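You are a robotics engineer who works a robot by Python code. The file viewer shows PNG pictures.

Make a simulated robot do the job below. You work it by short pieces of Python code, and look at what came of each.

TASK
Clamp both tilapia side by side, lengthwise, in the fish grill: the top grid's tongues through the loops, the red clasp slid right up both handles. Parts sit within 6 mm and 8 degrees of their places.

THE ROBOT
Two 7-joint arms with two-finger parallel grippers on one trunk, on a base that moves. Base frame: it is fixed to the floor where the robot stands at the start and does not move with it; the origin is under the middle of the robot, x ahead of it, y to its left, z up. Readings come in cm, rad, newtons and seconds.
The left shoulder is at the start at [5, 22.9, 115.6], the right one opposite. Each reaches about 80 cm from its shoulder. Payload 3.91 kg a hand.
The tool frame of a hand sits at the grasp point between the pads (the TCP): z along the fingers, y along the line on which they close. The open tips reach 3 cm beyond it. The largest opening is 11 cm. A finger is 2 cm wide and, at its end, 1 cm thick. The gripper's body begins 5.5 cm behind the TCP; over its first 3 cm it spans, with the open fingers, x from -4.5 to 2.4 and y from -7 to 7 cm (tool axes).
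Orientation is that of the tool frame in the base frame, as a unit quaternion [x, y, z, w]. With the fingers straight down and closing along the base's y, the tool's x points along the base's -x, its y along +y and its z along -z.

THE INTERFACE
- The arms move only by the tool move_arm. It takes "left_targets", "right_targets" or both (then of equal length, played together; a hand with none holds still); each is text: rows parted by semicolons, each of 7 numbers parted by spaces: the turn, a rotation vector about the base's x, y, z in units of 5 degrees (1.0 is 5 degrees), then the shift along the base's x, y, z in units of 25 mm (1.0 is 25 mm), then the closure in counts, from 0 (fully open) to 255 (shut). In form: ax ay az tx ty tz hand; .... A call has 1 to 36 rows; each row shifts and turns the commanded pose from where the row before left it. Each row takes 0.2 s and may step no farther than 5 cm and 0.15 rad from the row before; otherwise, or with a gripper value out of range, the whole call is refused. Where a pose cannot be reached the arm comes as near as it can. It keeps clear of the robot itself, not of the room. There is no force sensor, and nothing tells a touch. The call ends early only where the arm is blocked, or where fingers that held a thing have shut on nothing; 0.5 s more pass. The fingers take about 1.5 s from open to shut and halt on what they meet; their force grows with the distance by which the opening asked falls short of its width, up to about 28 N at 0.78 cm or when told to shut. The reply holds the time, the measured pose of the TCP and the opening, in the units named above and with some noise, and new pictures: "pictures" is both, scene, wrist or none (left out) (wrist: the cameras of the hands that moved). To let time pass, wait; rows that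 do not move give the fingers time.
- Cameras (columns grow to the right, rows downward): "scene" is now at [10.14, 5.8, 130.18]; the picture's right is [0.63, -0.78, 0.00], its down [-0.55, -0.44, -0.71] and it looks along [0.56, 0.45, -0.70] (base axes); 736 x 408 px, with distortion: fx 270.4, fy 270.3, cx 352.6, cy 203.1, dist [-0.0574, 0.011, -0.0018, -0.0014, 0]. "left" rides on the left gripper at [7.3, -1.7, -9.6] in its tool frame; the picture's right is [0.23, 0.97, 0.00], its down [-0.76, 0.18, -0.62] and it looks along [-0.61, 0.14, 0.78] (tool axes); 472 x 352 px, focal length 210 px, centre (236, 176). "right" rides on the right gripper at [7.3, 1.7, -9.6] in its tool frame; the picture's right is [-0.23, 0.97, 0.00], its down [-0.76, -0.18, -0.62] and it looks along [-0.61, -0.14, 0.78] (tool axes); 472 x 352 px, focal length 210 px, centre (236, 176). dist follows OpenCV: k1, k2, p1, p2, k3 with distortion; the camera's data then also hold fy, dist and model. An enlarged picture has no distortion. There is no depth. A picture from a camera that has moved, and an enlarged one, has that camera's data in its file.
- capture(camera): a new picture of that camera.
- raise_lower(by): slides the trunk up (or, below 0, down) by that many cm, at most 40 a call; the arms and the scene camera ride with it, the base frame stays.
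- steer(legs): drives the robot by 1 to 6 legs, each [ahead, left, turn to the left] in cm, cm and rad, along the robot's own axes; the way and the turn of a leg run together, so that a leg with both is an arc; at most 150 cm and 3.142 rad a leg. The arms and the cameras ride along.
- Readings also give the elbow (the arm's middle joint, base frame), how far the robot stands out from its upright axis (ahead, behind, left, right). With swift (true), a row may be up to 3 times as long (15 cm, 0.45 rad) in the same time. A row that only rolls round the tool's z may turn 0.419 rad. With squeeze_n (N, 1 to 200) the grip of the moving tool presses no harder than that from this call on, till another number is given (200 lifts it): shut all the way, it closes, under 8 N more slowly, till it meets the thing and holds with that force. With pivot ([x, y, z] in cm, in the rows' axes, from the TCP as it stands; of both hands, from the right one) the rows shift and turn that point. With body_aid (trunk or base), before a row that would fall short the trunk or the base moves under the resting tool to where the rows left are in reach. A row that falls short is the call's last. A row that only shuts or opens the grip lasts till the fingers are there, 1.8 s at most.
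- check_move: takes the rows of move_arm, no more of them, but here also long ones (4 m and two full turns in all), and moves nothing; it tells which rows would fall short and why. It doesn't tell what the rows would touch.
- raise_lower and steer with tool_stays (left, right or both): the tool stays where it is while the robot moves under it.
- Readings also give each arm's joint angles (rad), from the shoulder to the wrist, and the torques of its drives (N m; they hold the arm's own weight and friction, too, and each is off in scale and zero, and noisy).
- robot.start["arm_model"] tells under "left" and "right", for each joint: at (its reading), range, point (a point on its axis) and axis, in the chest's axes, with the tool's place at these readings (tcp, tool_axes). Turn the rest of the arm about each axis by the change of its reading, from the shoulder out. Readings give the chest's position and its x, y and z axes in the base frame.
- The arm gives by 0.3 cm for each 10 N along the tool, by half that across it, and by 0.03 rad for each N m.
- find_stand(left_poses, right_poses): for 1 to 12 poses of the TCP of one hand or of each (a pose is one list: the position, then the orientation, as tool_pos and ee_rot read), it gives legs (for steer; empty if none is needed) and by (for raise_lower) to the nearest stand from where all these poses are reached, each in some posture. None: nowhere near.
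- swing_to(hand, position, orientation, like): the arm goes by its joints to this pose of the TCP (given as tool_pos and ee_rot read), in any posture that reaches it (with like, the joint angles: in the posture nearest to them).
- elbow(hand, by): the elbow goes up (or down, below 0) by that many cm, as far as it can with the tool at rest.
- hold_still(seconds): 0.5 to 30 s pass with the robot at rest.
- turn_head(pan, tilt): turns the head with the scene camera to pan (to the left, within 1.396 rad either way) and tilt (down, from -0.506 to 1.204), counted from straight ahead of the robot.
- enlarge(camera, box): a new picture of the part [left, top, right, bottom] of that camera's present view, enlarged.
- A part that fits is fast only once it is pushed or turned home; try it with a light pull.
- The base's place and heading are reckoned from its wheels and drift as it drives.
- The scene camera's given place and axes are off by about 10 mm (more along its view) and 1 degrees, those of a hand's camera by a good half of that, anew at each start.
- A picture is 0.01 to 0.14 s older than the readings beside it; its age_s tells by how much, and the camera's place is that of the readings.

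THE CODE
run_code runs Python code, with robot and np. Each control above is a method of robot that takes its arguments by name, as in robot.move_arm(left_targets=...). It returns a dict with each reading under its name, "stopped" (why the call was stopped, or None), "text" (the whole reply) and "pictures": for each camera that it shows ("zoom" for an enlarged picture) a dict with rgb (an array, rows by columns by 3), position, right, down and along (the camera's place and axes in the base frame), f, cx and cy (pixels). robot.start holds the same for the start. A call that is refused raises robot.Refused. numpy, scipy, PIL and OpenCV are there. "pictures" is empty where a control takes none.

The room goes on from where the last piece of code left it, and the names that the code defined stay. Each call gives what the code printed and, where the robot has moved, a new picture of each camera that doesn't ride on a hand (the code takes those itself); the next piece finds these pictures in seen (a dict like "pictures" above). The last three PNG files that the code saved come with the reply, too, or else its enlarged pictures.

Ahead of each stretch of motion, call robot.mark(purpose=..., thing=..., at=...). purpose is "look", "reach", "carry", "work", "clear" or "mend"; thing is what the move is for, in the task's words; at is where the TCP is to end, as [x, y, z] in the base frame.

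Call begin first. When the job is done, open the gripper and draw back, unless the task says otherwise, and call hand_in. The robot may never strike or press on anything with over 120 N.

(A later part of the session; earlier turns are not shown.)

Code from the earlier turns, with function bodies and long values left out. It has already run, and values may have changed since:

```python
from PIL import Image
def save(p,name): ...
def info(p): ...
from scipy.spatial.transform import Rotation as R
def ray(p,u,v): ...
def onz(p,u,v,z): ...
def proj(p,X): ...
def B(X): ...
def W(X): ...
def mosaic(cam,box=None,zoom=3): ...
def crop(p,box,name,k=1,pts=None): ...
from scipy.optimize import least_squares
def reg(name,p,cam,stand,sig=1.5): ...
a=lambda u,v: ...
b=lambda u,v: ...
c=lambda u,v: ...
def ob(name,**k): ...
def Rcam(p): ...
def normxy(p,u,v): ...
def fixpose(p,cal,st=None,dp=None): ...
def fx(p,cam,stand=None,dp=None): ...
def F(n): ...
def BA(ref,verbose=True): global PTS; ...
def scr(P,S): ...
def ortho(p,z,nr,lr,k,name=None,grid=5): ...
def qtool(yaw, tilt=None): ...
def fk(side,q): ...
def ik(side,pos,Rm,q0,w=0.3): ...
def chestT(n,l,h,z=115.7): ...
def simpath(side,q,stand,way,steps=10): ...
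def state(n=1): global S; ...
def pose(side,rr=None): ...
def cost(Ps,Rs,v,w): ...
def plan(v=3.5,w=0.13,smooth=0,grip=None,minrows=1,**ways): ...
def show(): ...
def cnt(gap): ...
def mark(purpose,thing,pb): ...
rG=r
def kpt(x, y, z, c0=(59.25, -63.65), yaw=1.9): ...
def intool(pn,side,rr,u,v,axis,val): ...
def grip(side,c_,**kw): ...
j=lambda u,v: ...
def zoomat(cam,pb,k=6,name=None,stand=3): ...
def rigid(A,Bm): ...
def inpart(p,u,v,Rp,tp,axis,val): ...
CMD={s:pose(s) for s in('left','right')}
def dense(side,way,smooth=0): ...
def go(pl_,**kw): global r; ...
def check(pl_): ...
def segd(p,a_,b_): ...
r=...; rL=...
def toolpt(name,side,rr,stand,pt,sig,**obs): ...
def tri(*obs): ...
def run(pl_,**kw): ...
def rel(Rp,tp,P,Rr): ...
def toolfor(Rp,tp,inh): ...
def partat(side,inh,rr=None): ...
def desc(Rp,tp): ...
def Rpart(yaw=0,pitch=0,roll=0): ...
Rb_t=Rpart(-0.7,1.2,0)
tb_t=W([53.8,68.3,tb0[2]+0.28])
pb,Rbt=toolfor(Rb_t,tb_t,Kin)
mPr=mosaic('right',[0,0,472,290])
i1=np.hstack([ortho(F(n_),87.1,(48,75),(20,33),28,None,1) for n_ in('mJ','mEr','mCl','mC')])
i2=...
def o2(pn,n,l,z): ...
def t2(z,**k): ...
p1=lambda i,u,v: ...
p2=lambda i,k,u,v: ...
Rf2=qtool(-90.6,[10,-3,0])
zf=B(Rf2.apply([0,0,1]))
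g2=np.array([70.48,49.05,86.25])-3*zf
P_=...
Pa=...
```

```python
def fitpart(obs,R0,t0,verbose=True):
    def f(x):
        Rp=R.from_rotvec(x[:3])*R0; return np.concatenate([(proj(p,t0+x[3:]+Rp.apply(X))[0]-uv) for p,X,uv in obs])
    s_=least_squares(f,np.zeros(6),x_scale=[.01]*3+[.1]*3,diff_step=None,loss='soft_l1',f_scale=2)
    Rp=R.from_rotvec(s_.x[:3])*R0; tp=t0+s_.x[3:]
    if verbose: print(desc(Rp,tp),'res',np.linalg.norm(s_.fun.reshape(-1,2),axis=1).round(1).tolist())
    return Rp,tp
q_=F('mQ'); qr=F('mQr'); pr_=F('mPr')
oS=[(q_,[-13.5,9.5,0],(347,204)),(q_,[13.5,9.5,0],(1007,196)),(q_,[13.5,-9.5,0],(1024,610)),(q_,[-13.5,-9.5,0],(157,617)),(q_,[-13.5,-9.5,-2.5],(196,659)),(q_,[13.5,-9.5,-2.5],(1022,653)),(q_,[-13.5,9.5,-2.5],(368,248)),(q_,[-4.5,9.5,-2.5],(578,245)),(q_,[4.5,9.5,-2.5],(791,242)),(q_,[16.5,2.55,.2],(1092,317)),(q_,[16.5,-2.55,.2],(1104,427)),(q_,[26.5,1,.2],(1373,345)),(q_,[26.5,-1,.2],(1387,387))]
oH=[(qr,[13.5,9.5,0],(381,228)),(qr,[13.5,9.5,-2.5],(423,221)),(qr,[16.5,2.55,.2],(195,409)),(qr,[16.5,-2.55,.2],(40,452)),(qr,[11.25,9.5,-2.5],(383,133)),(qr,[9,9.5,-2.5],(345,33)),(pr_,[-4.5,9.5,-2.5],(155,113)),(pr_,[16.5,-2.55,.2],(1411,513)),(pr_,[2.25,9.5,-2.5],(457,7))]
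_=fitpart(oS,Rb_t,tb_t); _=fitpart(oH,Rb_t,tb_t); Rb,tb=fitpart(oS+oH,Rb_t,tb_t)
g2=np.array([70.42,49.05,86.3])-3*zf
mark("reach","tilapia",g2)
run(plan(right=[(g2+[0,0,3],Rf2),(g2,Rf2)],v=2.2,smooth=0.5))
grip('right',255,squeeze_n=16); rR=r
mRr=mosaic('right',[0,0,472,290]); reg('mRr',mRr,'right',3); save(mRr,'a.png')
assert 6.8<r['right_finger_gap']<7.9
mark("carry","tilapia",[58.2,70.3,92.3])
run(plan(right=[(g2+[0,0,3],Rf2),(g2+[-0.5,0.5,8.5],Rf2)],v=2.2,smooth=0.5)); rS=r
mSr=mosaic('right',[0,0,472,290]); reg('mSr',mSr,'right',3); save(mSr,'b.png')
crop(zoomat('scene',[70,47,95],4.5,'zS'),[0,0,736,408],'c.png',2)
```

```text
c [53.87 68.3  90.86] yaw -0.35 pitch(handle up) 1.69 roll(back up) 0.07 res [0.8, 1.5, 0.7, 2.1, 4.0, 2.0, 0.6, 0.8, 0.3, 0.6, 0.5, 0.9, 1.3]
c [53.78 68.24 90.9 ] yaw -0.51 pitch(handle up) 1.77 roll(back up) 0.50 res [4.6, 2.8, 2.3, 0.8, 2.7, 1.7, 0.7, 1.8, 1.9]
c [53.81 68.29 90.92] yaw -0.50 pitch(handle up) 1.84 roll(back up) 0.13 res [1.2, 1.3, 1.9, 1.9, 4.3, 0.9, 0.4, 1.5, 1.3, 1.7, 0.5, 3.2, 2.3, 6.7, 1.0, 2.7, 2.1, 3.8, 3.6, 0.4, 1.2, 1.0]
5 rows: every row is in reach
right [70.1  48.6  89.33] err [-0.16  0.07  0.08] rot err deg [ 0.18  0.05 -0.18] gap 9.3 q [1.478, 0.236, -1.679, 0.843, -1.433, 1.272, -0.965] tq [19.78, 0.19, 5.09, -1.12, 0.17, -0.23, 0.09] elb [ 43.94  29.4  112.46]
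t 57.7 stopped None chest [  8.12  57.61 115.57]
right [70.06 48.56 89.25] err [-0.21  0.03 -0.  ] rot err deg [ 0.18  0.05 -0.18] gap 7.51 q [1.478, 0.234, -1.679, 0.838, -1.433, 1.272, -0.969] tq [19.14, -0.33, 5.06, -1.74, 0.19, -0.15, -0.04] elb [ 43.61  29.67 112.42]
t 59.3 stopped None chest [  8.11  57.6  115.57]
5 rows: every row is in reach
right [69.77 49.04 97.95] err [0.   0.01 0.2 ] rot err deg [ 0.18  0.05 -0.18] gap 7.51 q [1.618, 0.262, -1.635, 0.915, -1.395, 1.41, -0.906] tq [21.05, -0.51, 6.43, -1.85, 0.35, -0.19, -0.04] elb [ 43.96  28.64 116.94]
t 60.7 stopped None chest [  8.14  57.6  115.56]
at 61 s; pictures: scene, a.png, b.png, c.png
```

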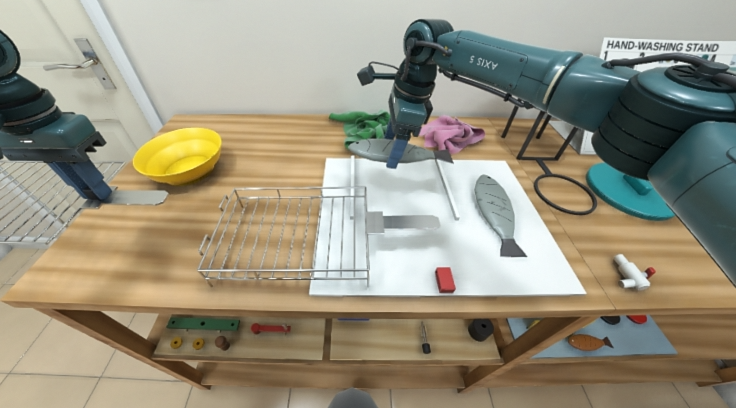

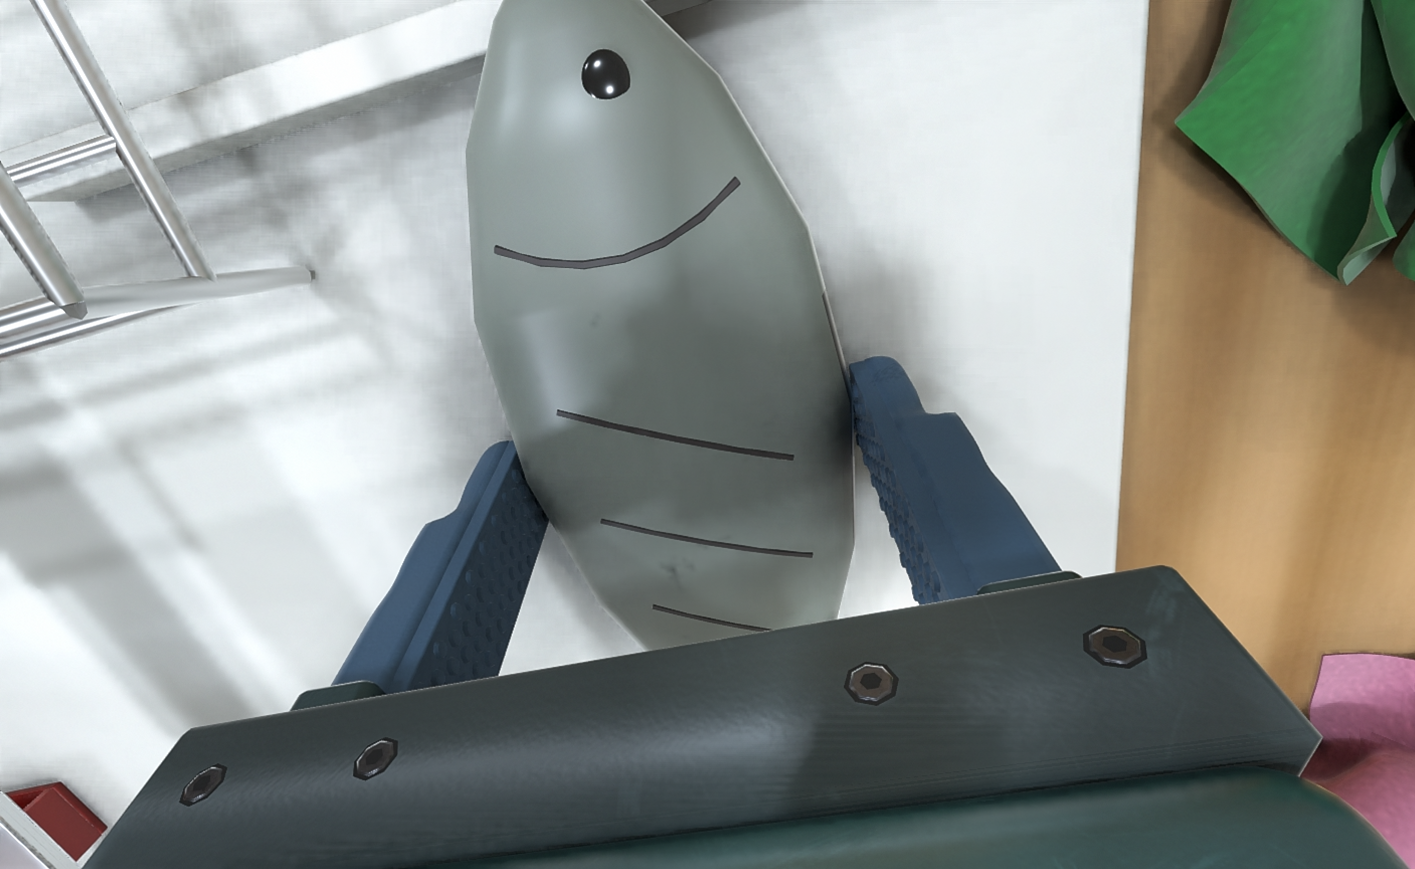

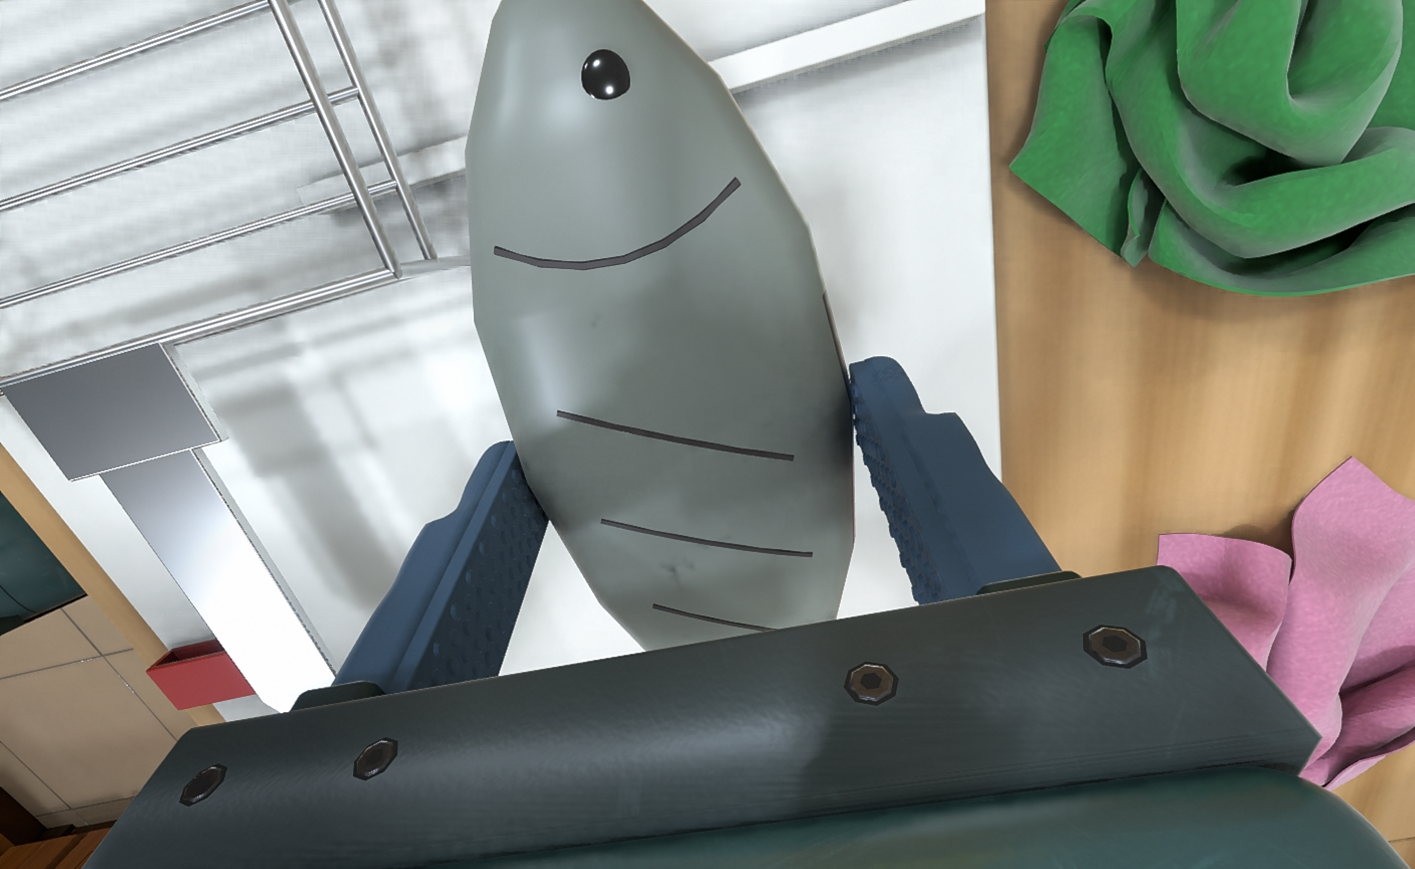

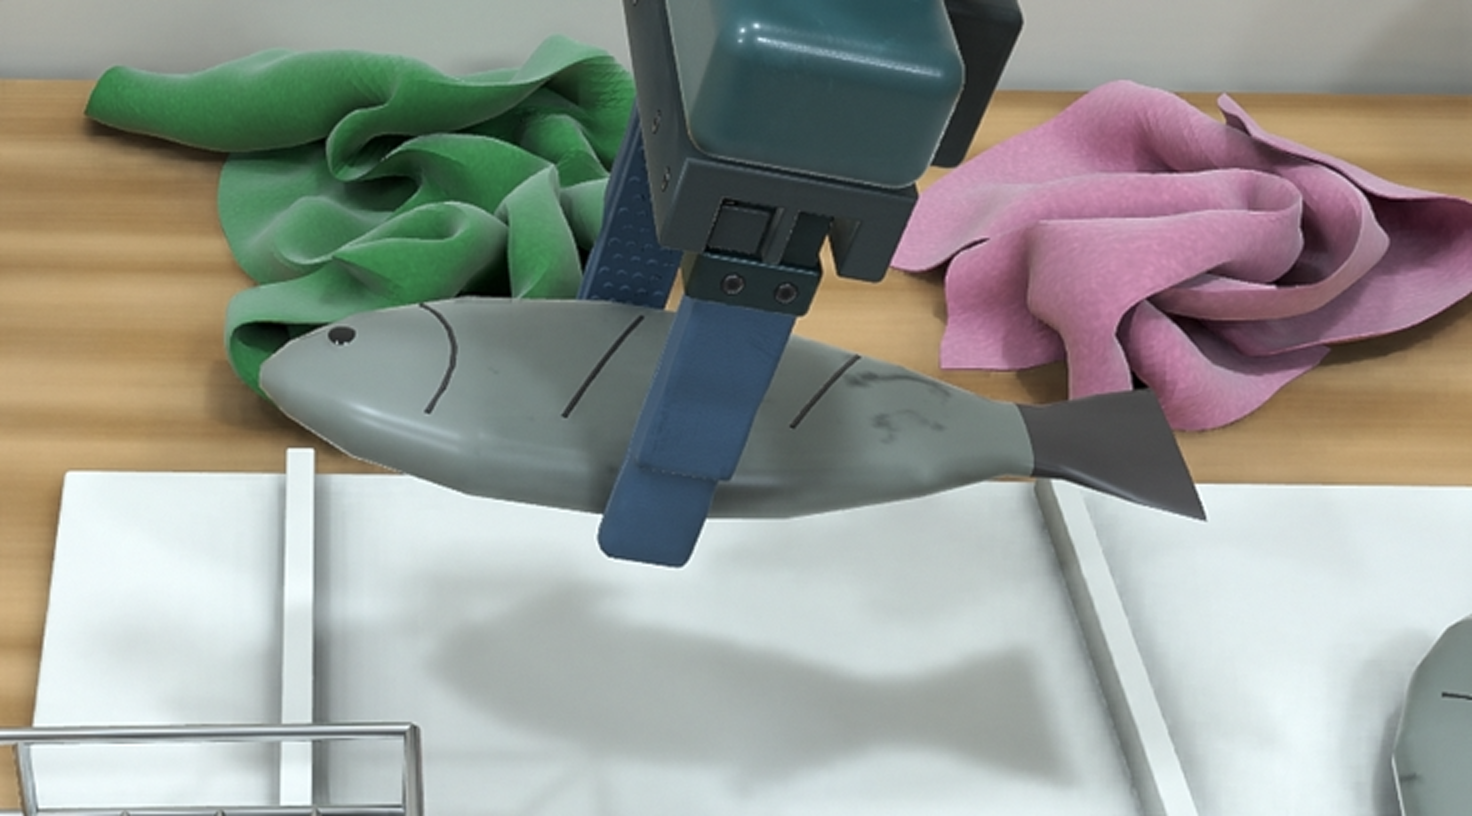

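```python
fo={'eye':((973,128),(678,92)),'gl':((1017,171),(604,199)),'gr':((1013,107),(756,156)),'c1l':((1085,172),(636,309)),'c1r':((1124,114),(789,343)),'c2l':((1144,177),(660,389)),'c3l':((1200,176),(692,456)),'c3r':((1234,133),(802,483))}
Rf0=Rpart(-0.55); tf0=W([70.39,46.75,85.5]); FM={}
for k,(u1,u2) in fo.items():
    X,e=tri((q_,*u1),(qr,*u2)); FM[k]=Rf0.inv().apply(X-tf0); print(k,FM[k],e)
FM['tl']=np.array([11,-2.65,.37]); FM['tr']=np.array([11,2.65,.37]); FM['nose']=np.array([-11,0,2.25])
s_=F('mSr'); zs=F('zS')
o1=[(s_,FM[k],uv) for k,uv in dict(eye=(606,75),gl=(495,250),gr=(738,180),c1l=(557,413),c1r=(794,458),c2l=(601,521),c3l=(653,606)).items()]
o2_=[(zs,FM[k],(uv[0]/2,uv[1]/2)) for k,uv in dict(eye=(342,335),gl=(427,413),gr=(420,304),c1l=(565,417),c1r=(643,316),c3l=(792,428),c3r=(859,356),tl=(1207,519),tr=(1157,388),nose=(259,377)).items()]
Rf,tf=fitpart(o1+o2_,Rf0,tf0+[0,0,8.6])
Fin=rel(Rf,tf,*pose('right',rS)); print('widest point in tool',Fin[1]+Fin[0].apply([-2.45,0,1.5]))
def slot(y,dz=0,x=0): return toolfor(Rb,tb+Rb.apply([x,y,-2.375+dz]),Fin)
ps,Rs_=slot(4.4); print(ps)
mark("carry","tilapia",ps)
run(plan(right=[(slot(4.4,6.0)[0]+[1,-2,0],Rs_),slot(4.4,3.3)],v=3,smooth=1)); rT=r
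mTr=mosaic('right',[0,0,472,290]); reg('mTr',mTr,'right',3)
mT=mosaic('scene',[170,130,460,300],5); reg('mT',mT,'scene',3)
kp=[[x,y,z] for x in np.arange(-13.5,13.6,2.25) for y in(-9.5,9.5) for z in(0,-2.5)]
crop(mTr,[0,0,1415,860],'a.png',1,proj(F('mTr'),tb+Rb.apply(kp))); crop(mT,[0,0,1490,900],'b.png',1,proj(F('mT'),tb+Rb.apply(kp)))
```

```text
eye [-9.09  0.52  2.91] [0.04, 0.04]
gl [-7.16 -2.22  2.72] [0.02, 0.02]
gr [-7.18  2.24  2.8 ] [0.06, 0.06]
c1l [-4.08 -2.21  2.7 ] [0.05, 0.05]
c1r [-1.89  2.21  2.49] [0.08, 0.08]
c2l [-1.42 -2.22  2.45] [0.04, 0.04]
c3l [ 1.21 -1.82  2.2 ] [0.05, 0.05]
c3r [3.36 1.79 1.77] [0.08, 0.08]
c [69.84 47.23 94.13] yaw -0.48 pitch(handle up) -0.18 roll(back up) 0.41 res [1.5, 0.4, 2.0, 0.3, 0.9, 1.0, 0.6, 1.9, 1.8, 1.5, 0.6, 0.7, 1.3, 0.7, 1.5, 1.4, 1.4]
widest point in tool [ 0.21 -0.04  2.39]
[58.17 70.12 92.31]
10 rows: every row is in reach
right [58.07 70.17 95.73] err [-0.09 -0.06  0.12] rot err deg [ 0.01 -0.27 -0.18] gap 7.51 q [1.63, -0.12, -1.703, 1.056, -1.442, 1.328, -0.382] tq [18.54, -0.02, 6.76, -1.94, 0.18, -0.36, 0.04] elb [ 43.66  40.68 117.08]
t 63.2 stopped None chest [  8.1   57.47 115.46]
at 63 s; pictures: scene, a.png, b.png
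```

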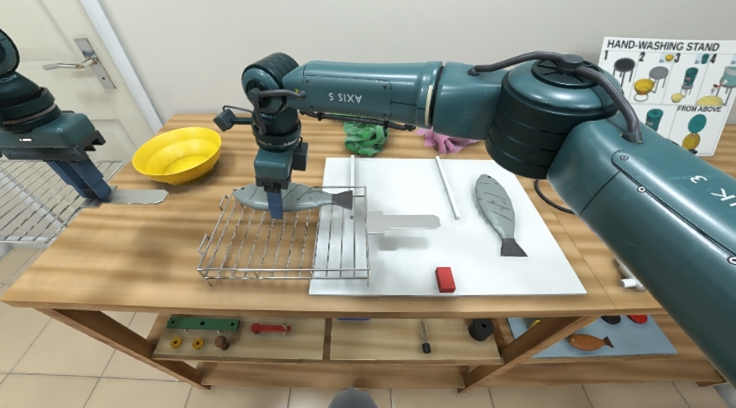

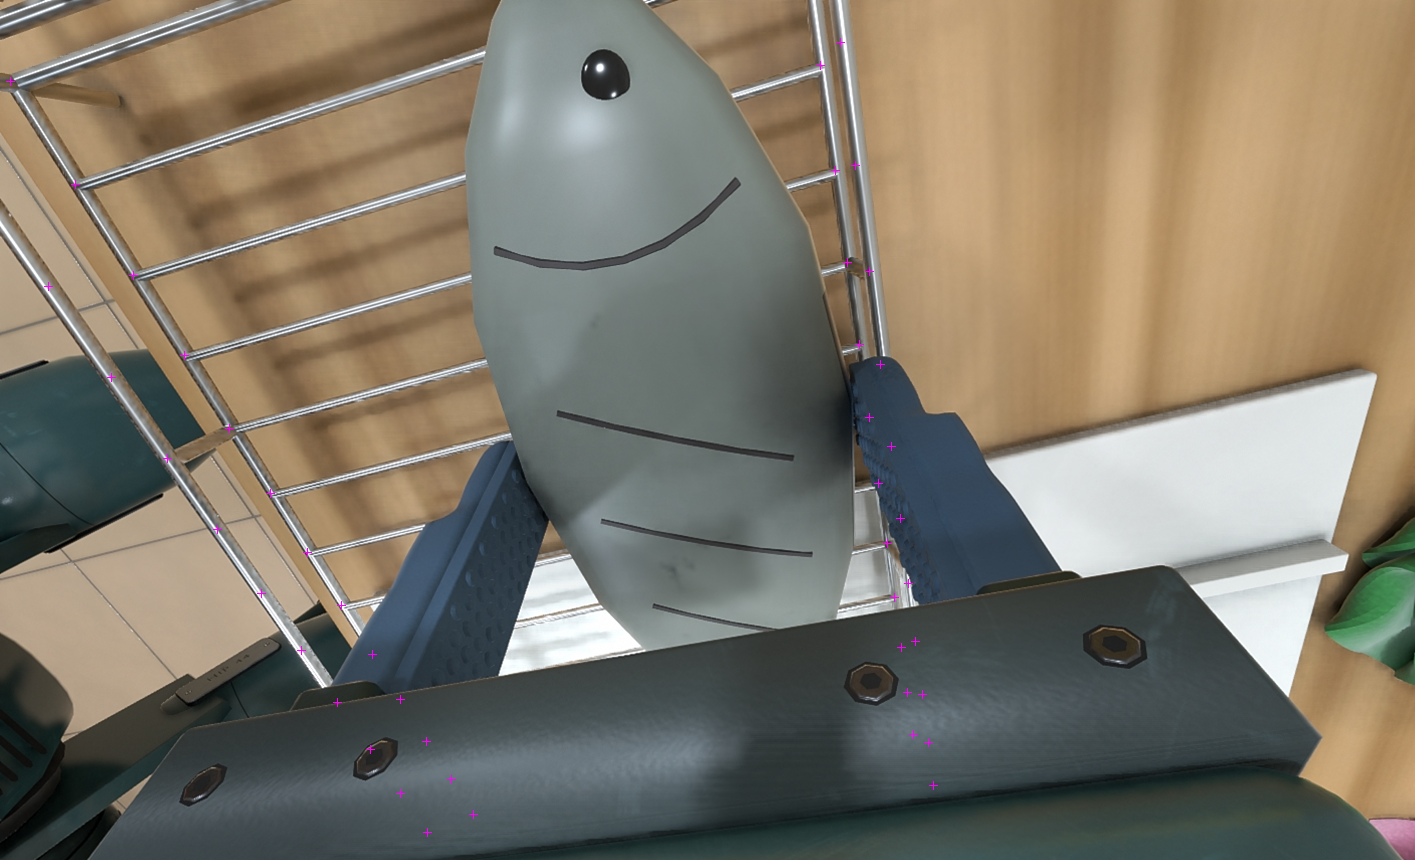

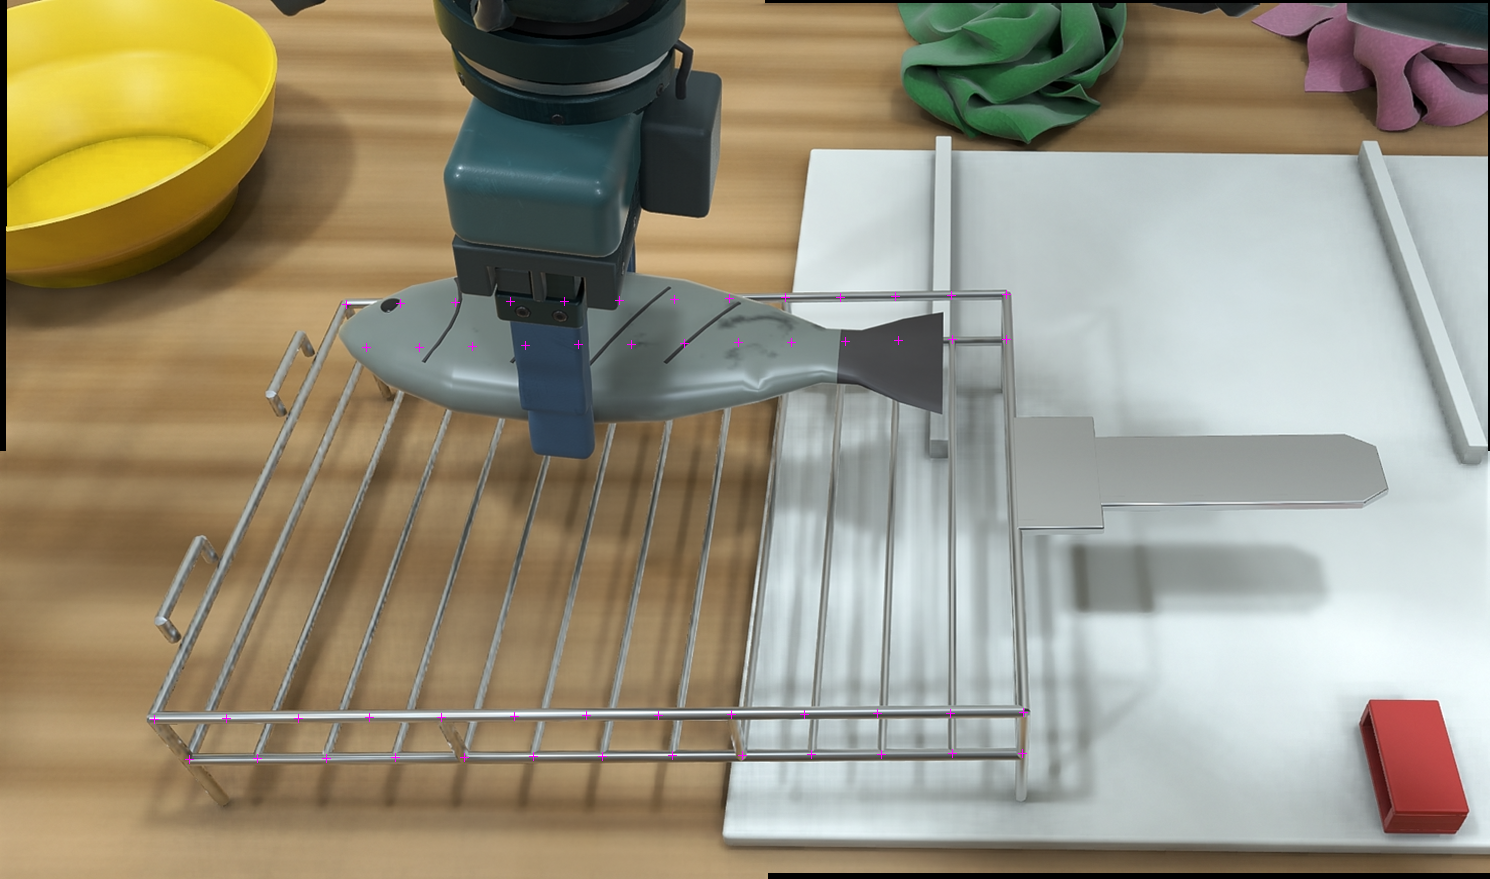

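```python
run(plan(right=[slot(4.38,-0.03)],v=1.1))
mark("clear","tilapia",slot(4.35,5)[0])
grip('right',cnt(8.0)); rU=r
mUr=mosaic('right',[0,0,472,290]); reg('mUr',mUr,'right',3)
crop(mUr,[0,0,1415,860],'a.png',1,proj(F('mUr'),tb+Rb.apply(kp)))
```

```text
5 rows: every row is in reach
right [58.22 70.05 93.58] err [ 0.08 -0.07  1.3 ] rot err deg [ 0.07 -2.99 -0.27] gap 7.51 q [1.606, -0.113, -1.738, 1.089, -1.499, 1.267, -0.347] tq [3.6, -0.88, -0.7, -1.76, 0.83, -0.09, 0.03] elb [ 43.45  40.51 116.27]
t 64.6 stopped None chest [  7.92  57.45 115.4 ]
right [57.89 70.19 93.72] err [-0.26  0.07  1.44] rot err deg [-0.12 -2.57 -0.24] gap 7.91 q [1.606, -0.117, -1.738, 1.084, -1.494, 1.274, -0.349] tq [4.08, -0.21, -0.38, -2.92, 0.38, -0.68, -0.19] elb [ 43.95  40.51 116.27]
t 65.1 stopped None chest [  7.87  57.42 115.39]
at 65 s; pictures: scene, a.png
```

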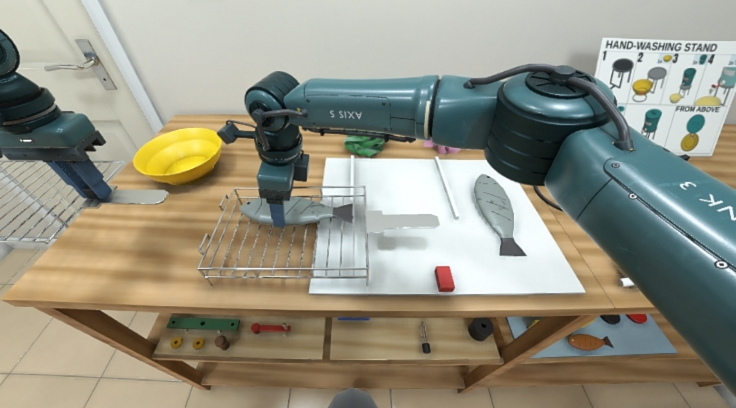

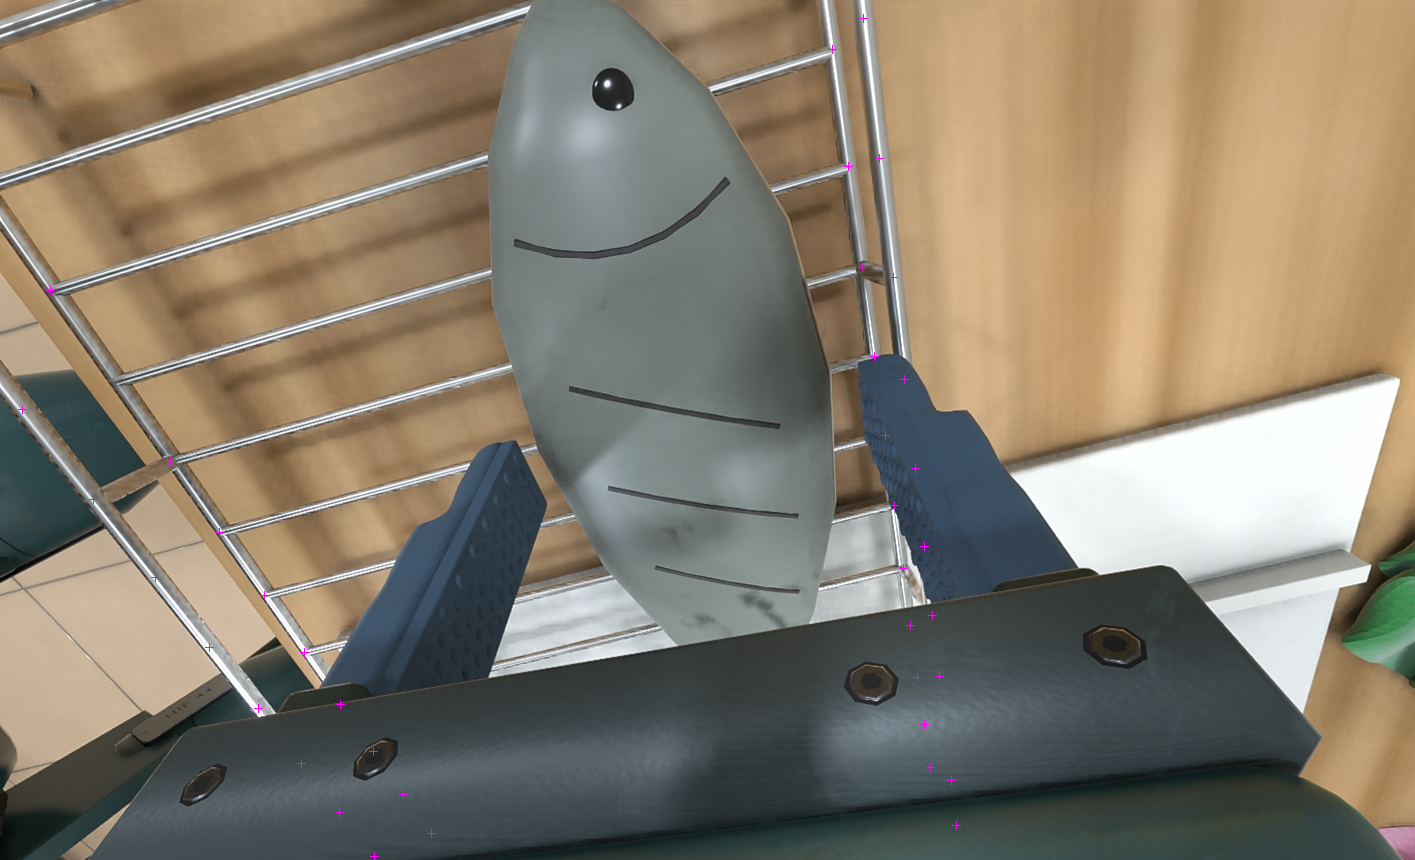

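```python
u_=F('mUr')
oB=[(u_,[x,y,-2.5],uv) for x,y,uv in[(-9,9.5,(834,52)),(-6.75,9.5,(851,168)),(-4.5,9.5,(866,269)),(-6.75,-9.5,(52,291)),(-4.5,-9.5,(114,383)),(-2.25,-9.5,(170,462)),(0,-9.5,(220,532)),(2.25,-9.5,(264,595)),(4.5,9.5,(907,568))]]
for p_,X,uv in oB: print(X,uv,proj(u_,tb+Rb.apply(X))[0])
o1=[(u_,FM[k],uv) for k,uv in dict(eye=(613,90),gl=(515,243),gr=(728,180),c1l=(569,389),c1r=(780,426),c2l=(609,488),c3l=(656,567),c3r=(799,592)).items()]
Rf,tf=fitpart(o1,Rb,tb+Rb.apply([0,4.4,-2.4]))
def inbasket(Rp,tp): 
    Rr=Rb.inv()*Rp; return 'pos %s  rotvec deg %s'%(Rb.inv().apply(tp-tb),np.degrees(Rr.as_rotvec()))
print(inbasket(Rf,tf))
P,Rr=pose('right')
for pt in([1,3.96,3],[1,4.96,3],[-1,4.96,3]): print(pt,Rb.inv().apply(P+Rr.apply(pt)-tb))
crop(zoomat('scene',[57,68,90],4,'zU'),[0,0,736,408],'a.png',2)
```

```text
[-9, 9.5, -2.5] (834, 52) [832.64  49.67]
[-6.75, 9.5, -2.5] (851, 168) [848.48 166.25]
[-4.5, 9.5, -2.5] (866, 269) [862.25 267.69]
[-6.75, -9.5, -2.5] (52, 291) [113.84 381.14]
[-4.5, -9.5, -2.5] (114, 383) [170.03 461.16]
[-2.25, -9.5, -2.5] (170, 462) [219.92 532.23]
[0, -9.5, -2.5] (220, 532) [264.53 595.75]
[2.25, -9.5, -2.5] (264, 595) [304.63 652.87]
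[4.5, 9.5, -2.5] (907, 568) [903.17 568.97]
c [58.18 68.14 88.17] yaw -0.39 pitch(handle up) 1.52 roll(back up) 1.17 res [0.6, 1.0, 1.0, 0.7, 0.4, 0.5, 0.5, 0.0]
pos [ 0.02  4.36 -2.76]  rotvec deg [1.04 0.32 0.1 ]
[1, 3.96, 3] [-3.29  8.27  0.42]
[1, 4.96, 3] [-3.28  9.27  0.51]
[-1, 4.96, 3] [-1.31  9.27  0.17]
at 65 s; pictures: a.png
```

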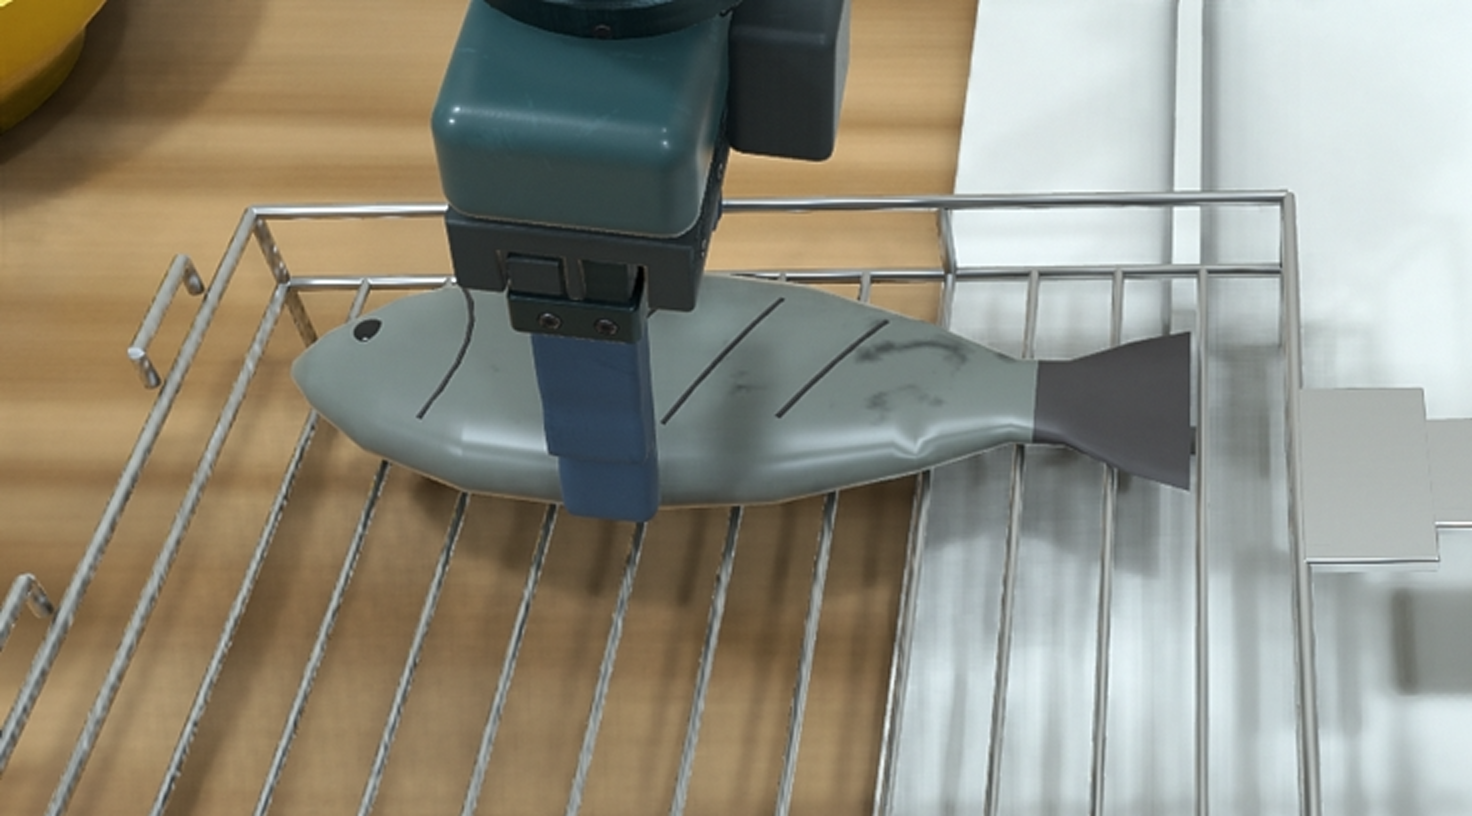

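```python
Rf1=Rpart(-92.6); tf1=W([60.8,26.45,85.5])
Rft=R.from_rotvec([0,np.radians(5),0])*R.from_matrix(np.diag([-1,1,-1.]))
Rg1=Rf1*Rft; z1_=B(Rg1.apply([0,0,1])); print(z1_,B(Rg1.apply([1,0,0])))
g1=B(tf1+Rf1.apply([0.95,0,0.6]))-3*z1_; print(g1)
p_=B(CMD['right'][0])
mark("reach","tilapia",g1)
run(plan(right=[(p_+[-0.2,0,5],Rs_),(p_+[0,-5,7.5],R.from_rotvec([0,0,-.1])*Rs_),(g1+[0,0,9],Rg1)],v=3.5,smooth=1,grip={'right':lambda u:cnt(8.0) if u<0.15 else cnt(9.3)})); rV=r
mVr=mosaic('right',[0,0,472,290]); reg('mVr',mVr,'right',3)
mV=mosaic('scene',[170,150,460,300],5); reg('mV',mV,'scene',3)
crop(mV,[0,0,1490,900],'b.png',1,proj(F('mV'),np.vstack([tb+Rb.apply(kp),tf+Rf.apply(list(FM.values()))])))
crop(mVr,[0,0,1415,860],'a.png',1,proj(F('mVr'),tf1+Rf1.apply(list(FM.values()))))
_=ortho(F('mVr'),87.0,(48,74),(18,36),32,'c.png',1)
```

```text
[ 0.09 -0.   -1.  ] [ 1.   -0.05  0.09]
[59.59 26.5  89.09]
16 rows: every row is in reach
right [59.56 26.48 98.19] err [-0.03 -0.02  0.1 ] rot err deg [-0.2   0.08  0.  ] gap 9.31 q [1.808, 0.953, -1.855, 1.597, -1.492, 1.414, 0.681] tq [14.75, -1.45, 6.74, -1.72, 0.02, 0.06, 0.05] elb [ 32.4   10.58 119.48]
t 68.7 stopped None chest [  8.15  57.54 115.57]
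at 69 s; pictures: scene, b.png, a.png, c.png
```

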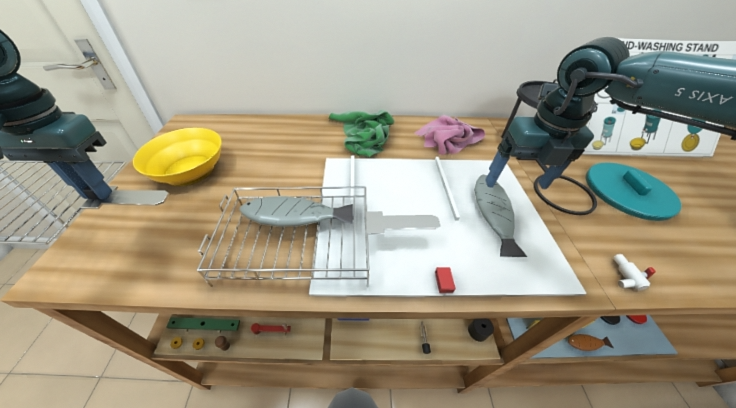

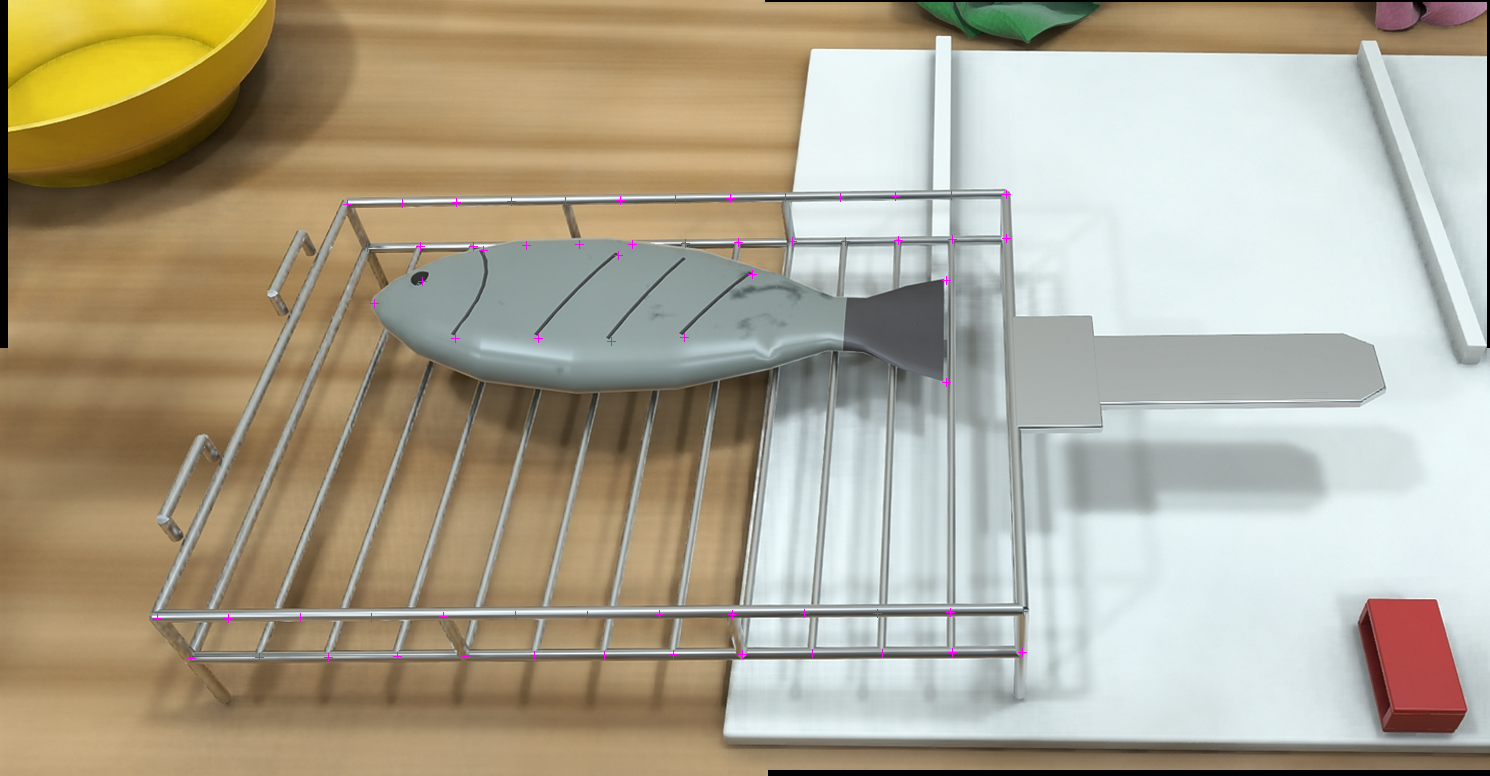

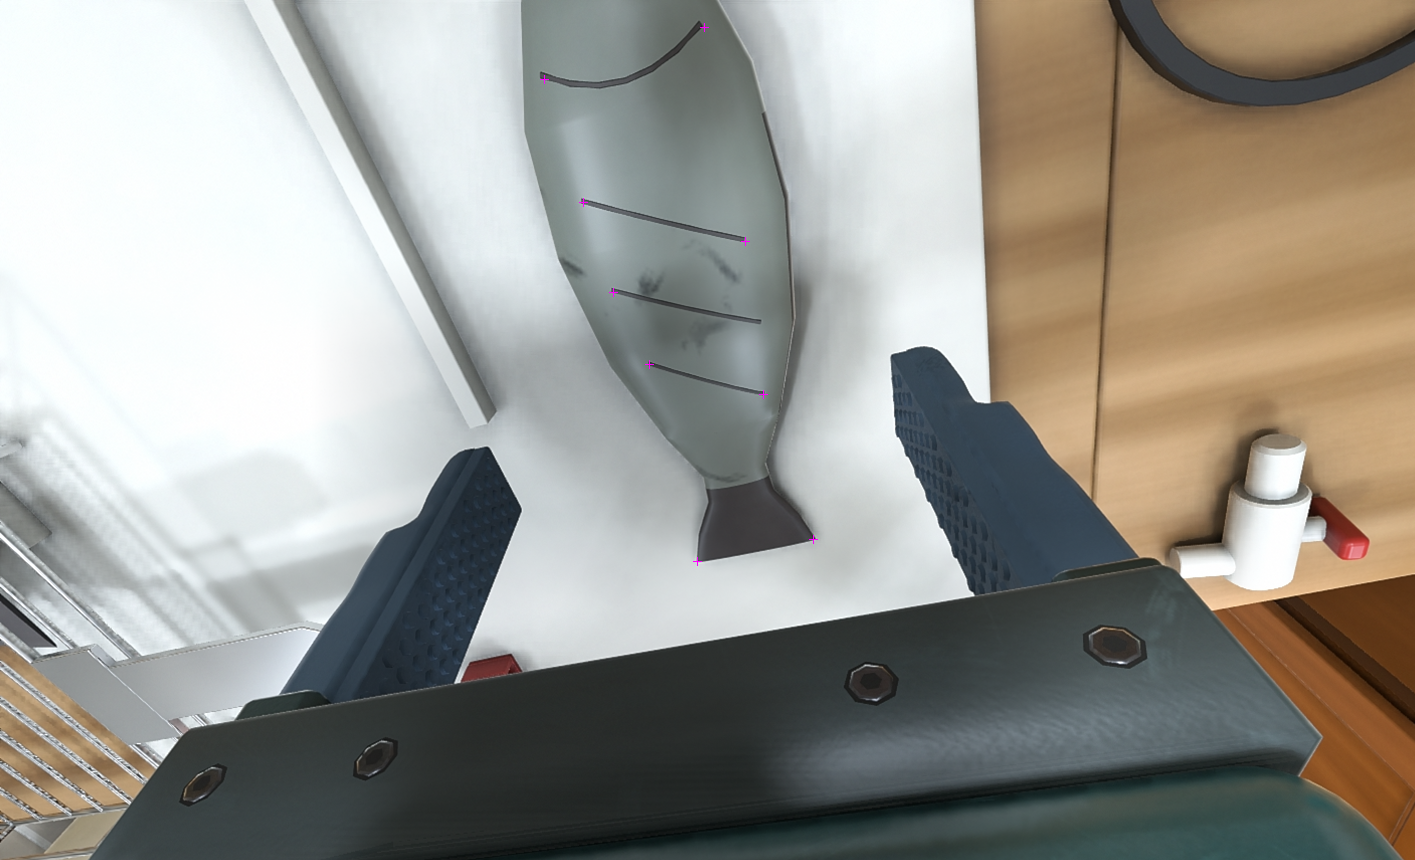

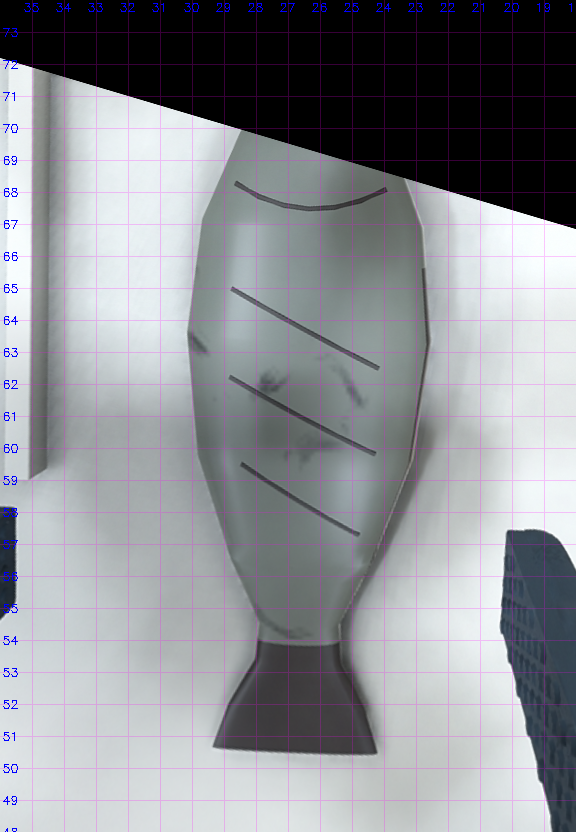

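```python
Rfa,tfa=Rf,tf
run(plan(right=[(g1,Rg1)],v=2.4))
grip('right',255,squeeze_n=18); rW=r
mWr=mosaic('right',[0,0,472,290]); reg('mWr',mWr,'right',3); save(mWr,'a.png')
assert 6.3<r['right_finger_gap']<7.7
mark("carry","tilapia",[49.5,67,92.1])
run(plan(right=[(g1+[0,0,3],Rg1),(g1+[-0.5,0.5,9],Rg1)],v=2.4,smooth=0.5)); rX=r
mXr=mosaic('right',[0,0,472,290]); reg('mXr',mXr,'right',3); save(mXr,'b.png')
crop(zoomat('scene',[59,27,96],3,'zX'),[0,0,736,408],'c.png',2)
```

```text
5 rows: every row is in reach
right [59.46 26.37 89.06] err [-0.13 -0.13 -0.03] rot err deg [-0.31  0.13  0.11] gap 9.31 q [1.658, 0.932, -1.932, 1.574, -1.58, 1.216, 0.698] tq [13.82, -0.83, 6.68, -1.94, 0.09, -0.18, 0.04] elb [ 33.3   11.04 116.76]
t 70.1 stopped None chest [  8.03  57.52 115.59]
right [59.51 26.35 89.09] err [-0.08 -0.15  0.  ] rot err deg [-0.31  0.13  0.11] gap 6.94 q [1.658, 0.93, -1.93, 1.571, -1.578, 1.218, 0.695] tq [13.91, -0.89, 6.93, -2.09, 0.08, -0.07, -0.01] elb [ 33.3   11.04 116.76]
t 71.6 stopped None chest [  8.03  57.52 115.59]
5 rows: every row is in reach
right [58.82 26.84 98.26] err [-0.27 -0.17  0.17] rot err deg [-0.32  0.38  0.1 ] gap 6.93 q [1.805, 0.963, -1.847, 1.628, -1.499, 1.422, 0.7] tq [15.43, -1.03, 7.98, -1.83, 0.06, -0.11, 0.07] elb [ 32.37  10.66 119.46]
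t 73.0 stopped None chest [  8.05  57.5  115.59]
at 73 s; pictures: scene, a.png, b.png, c.png
```

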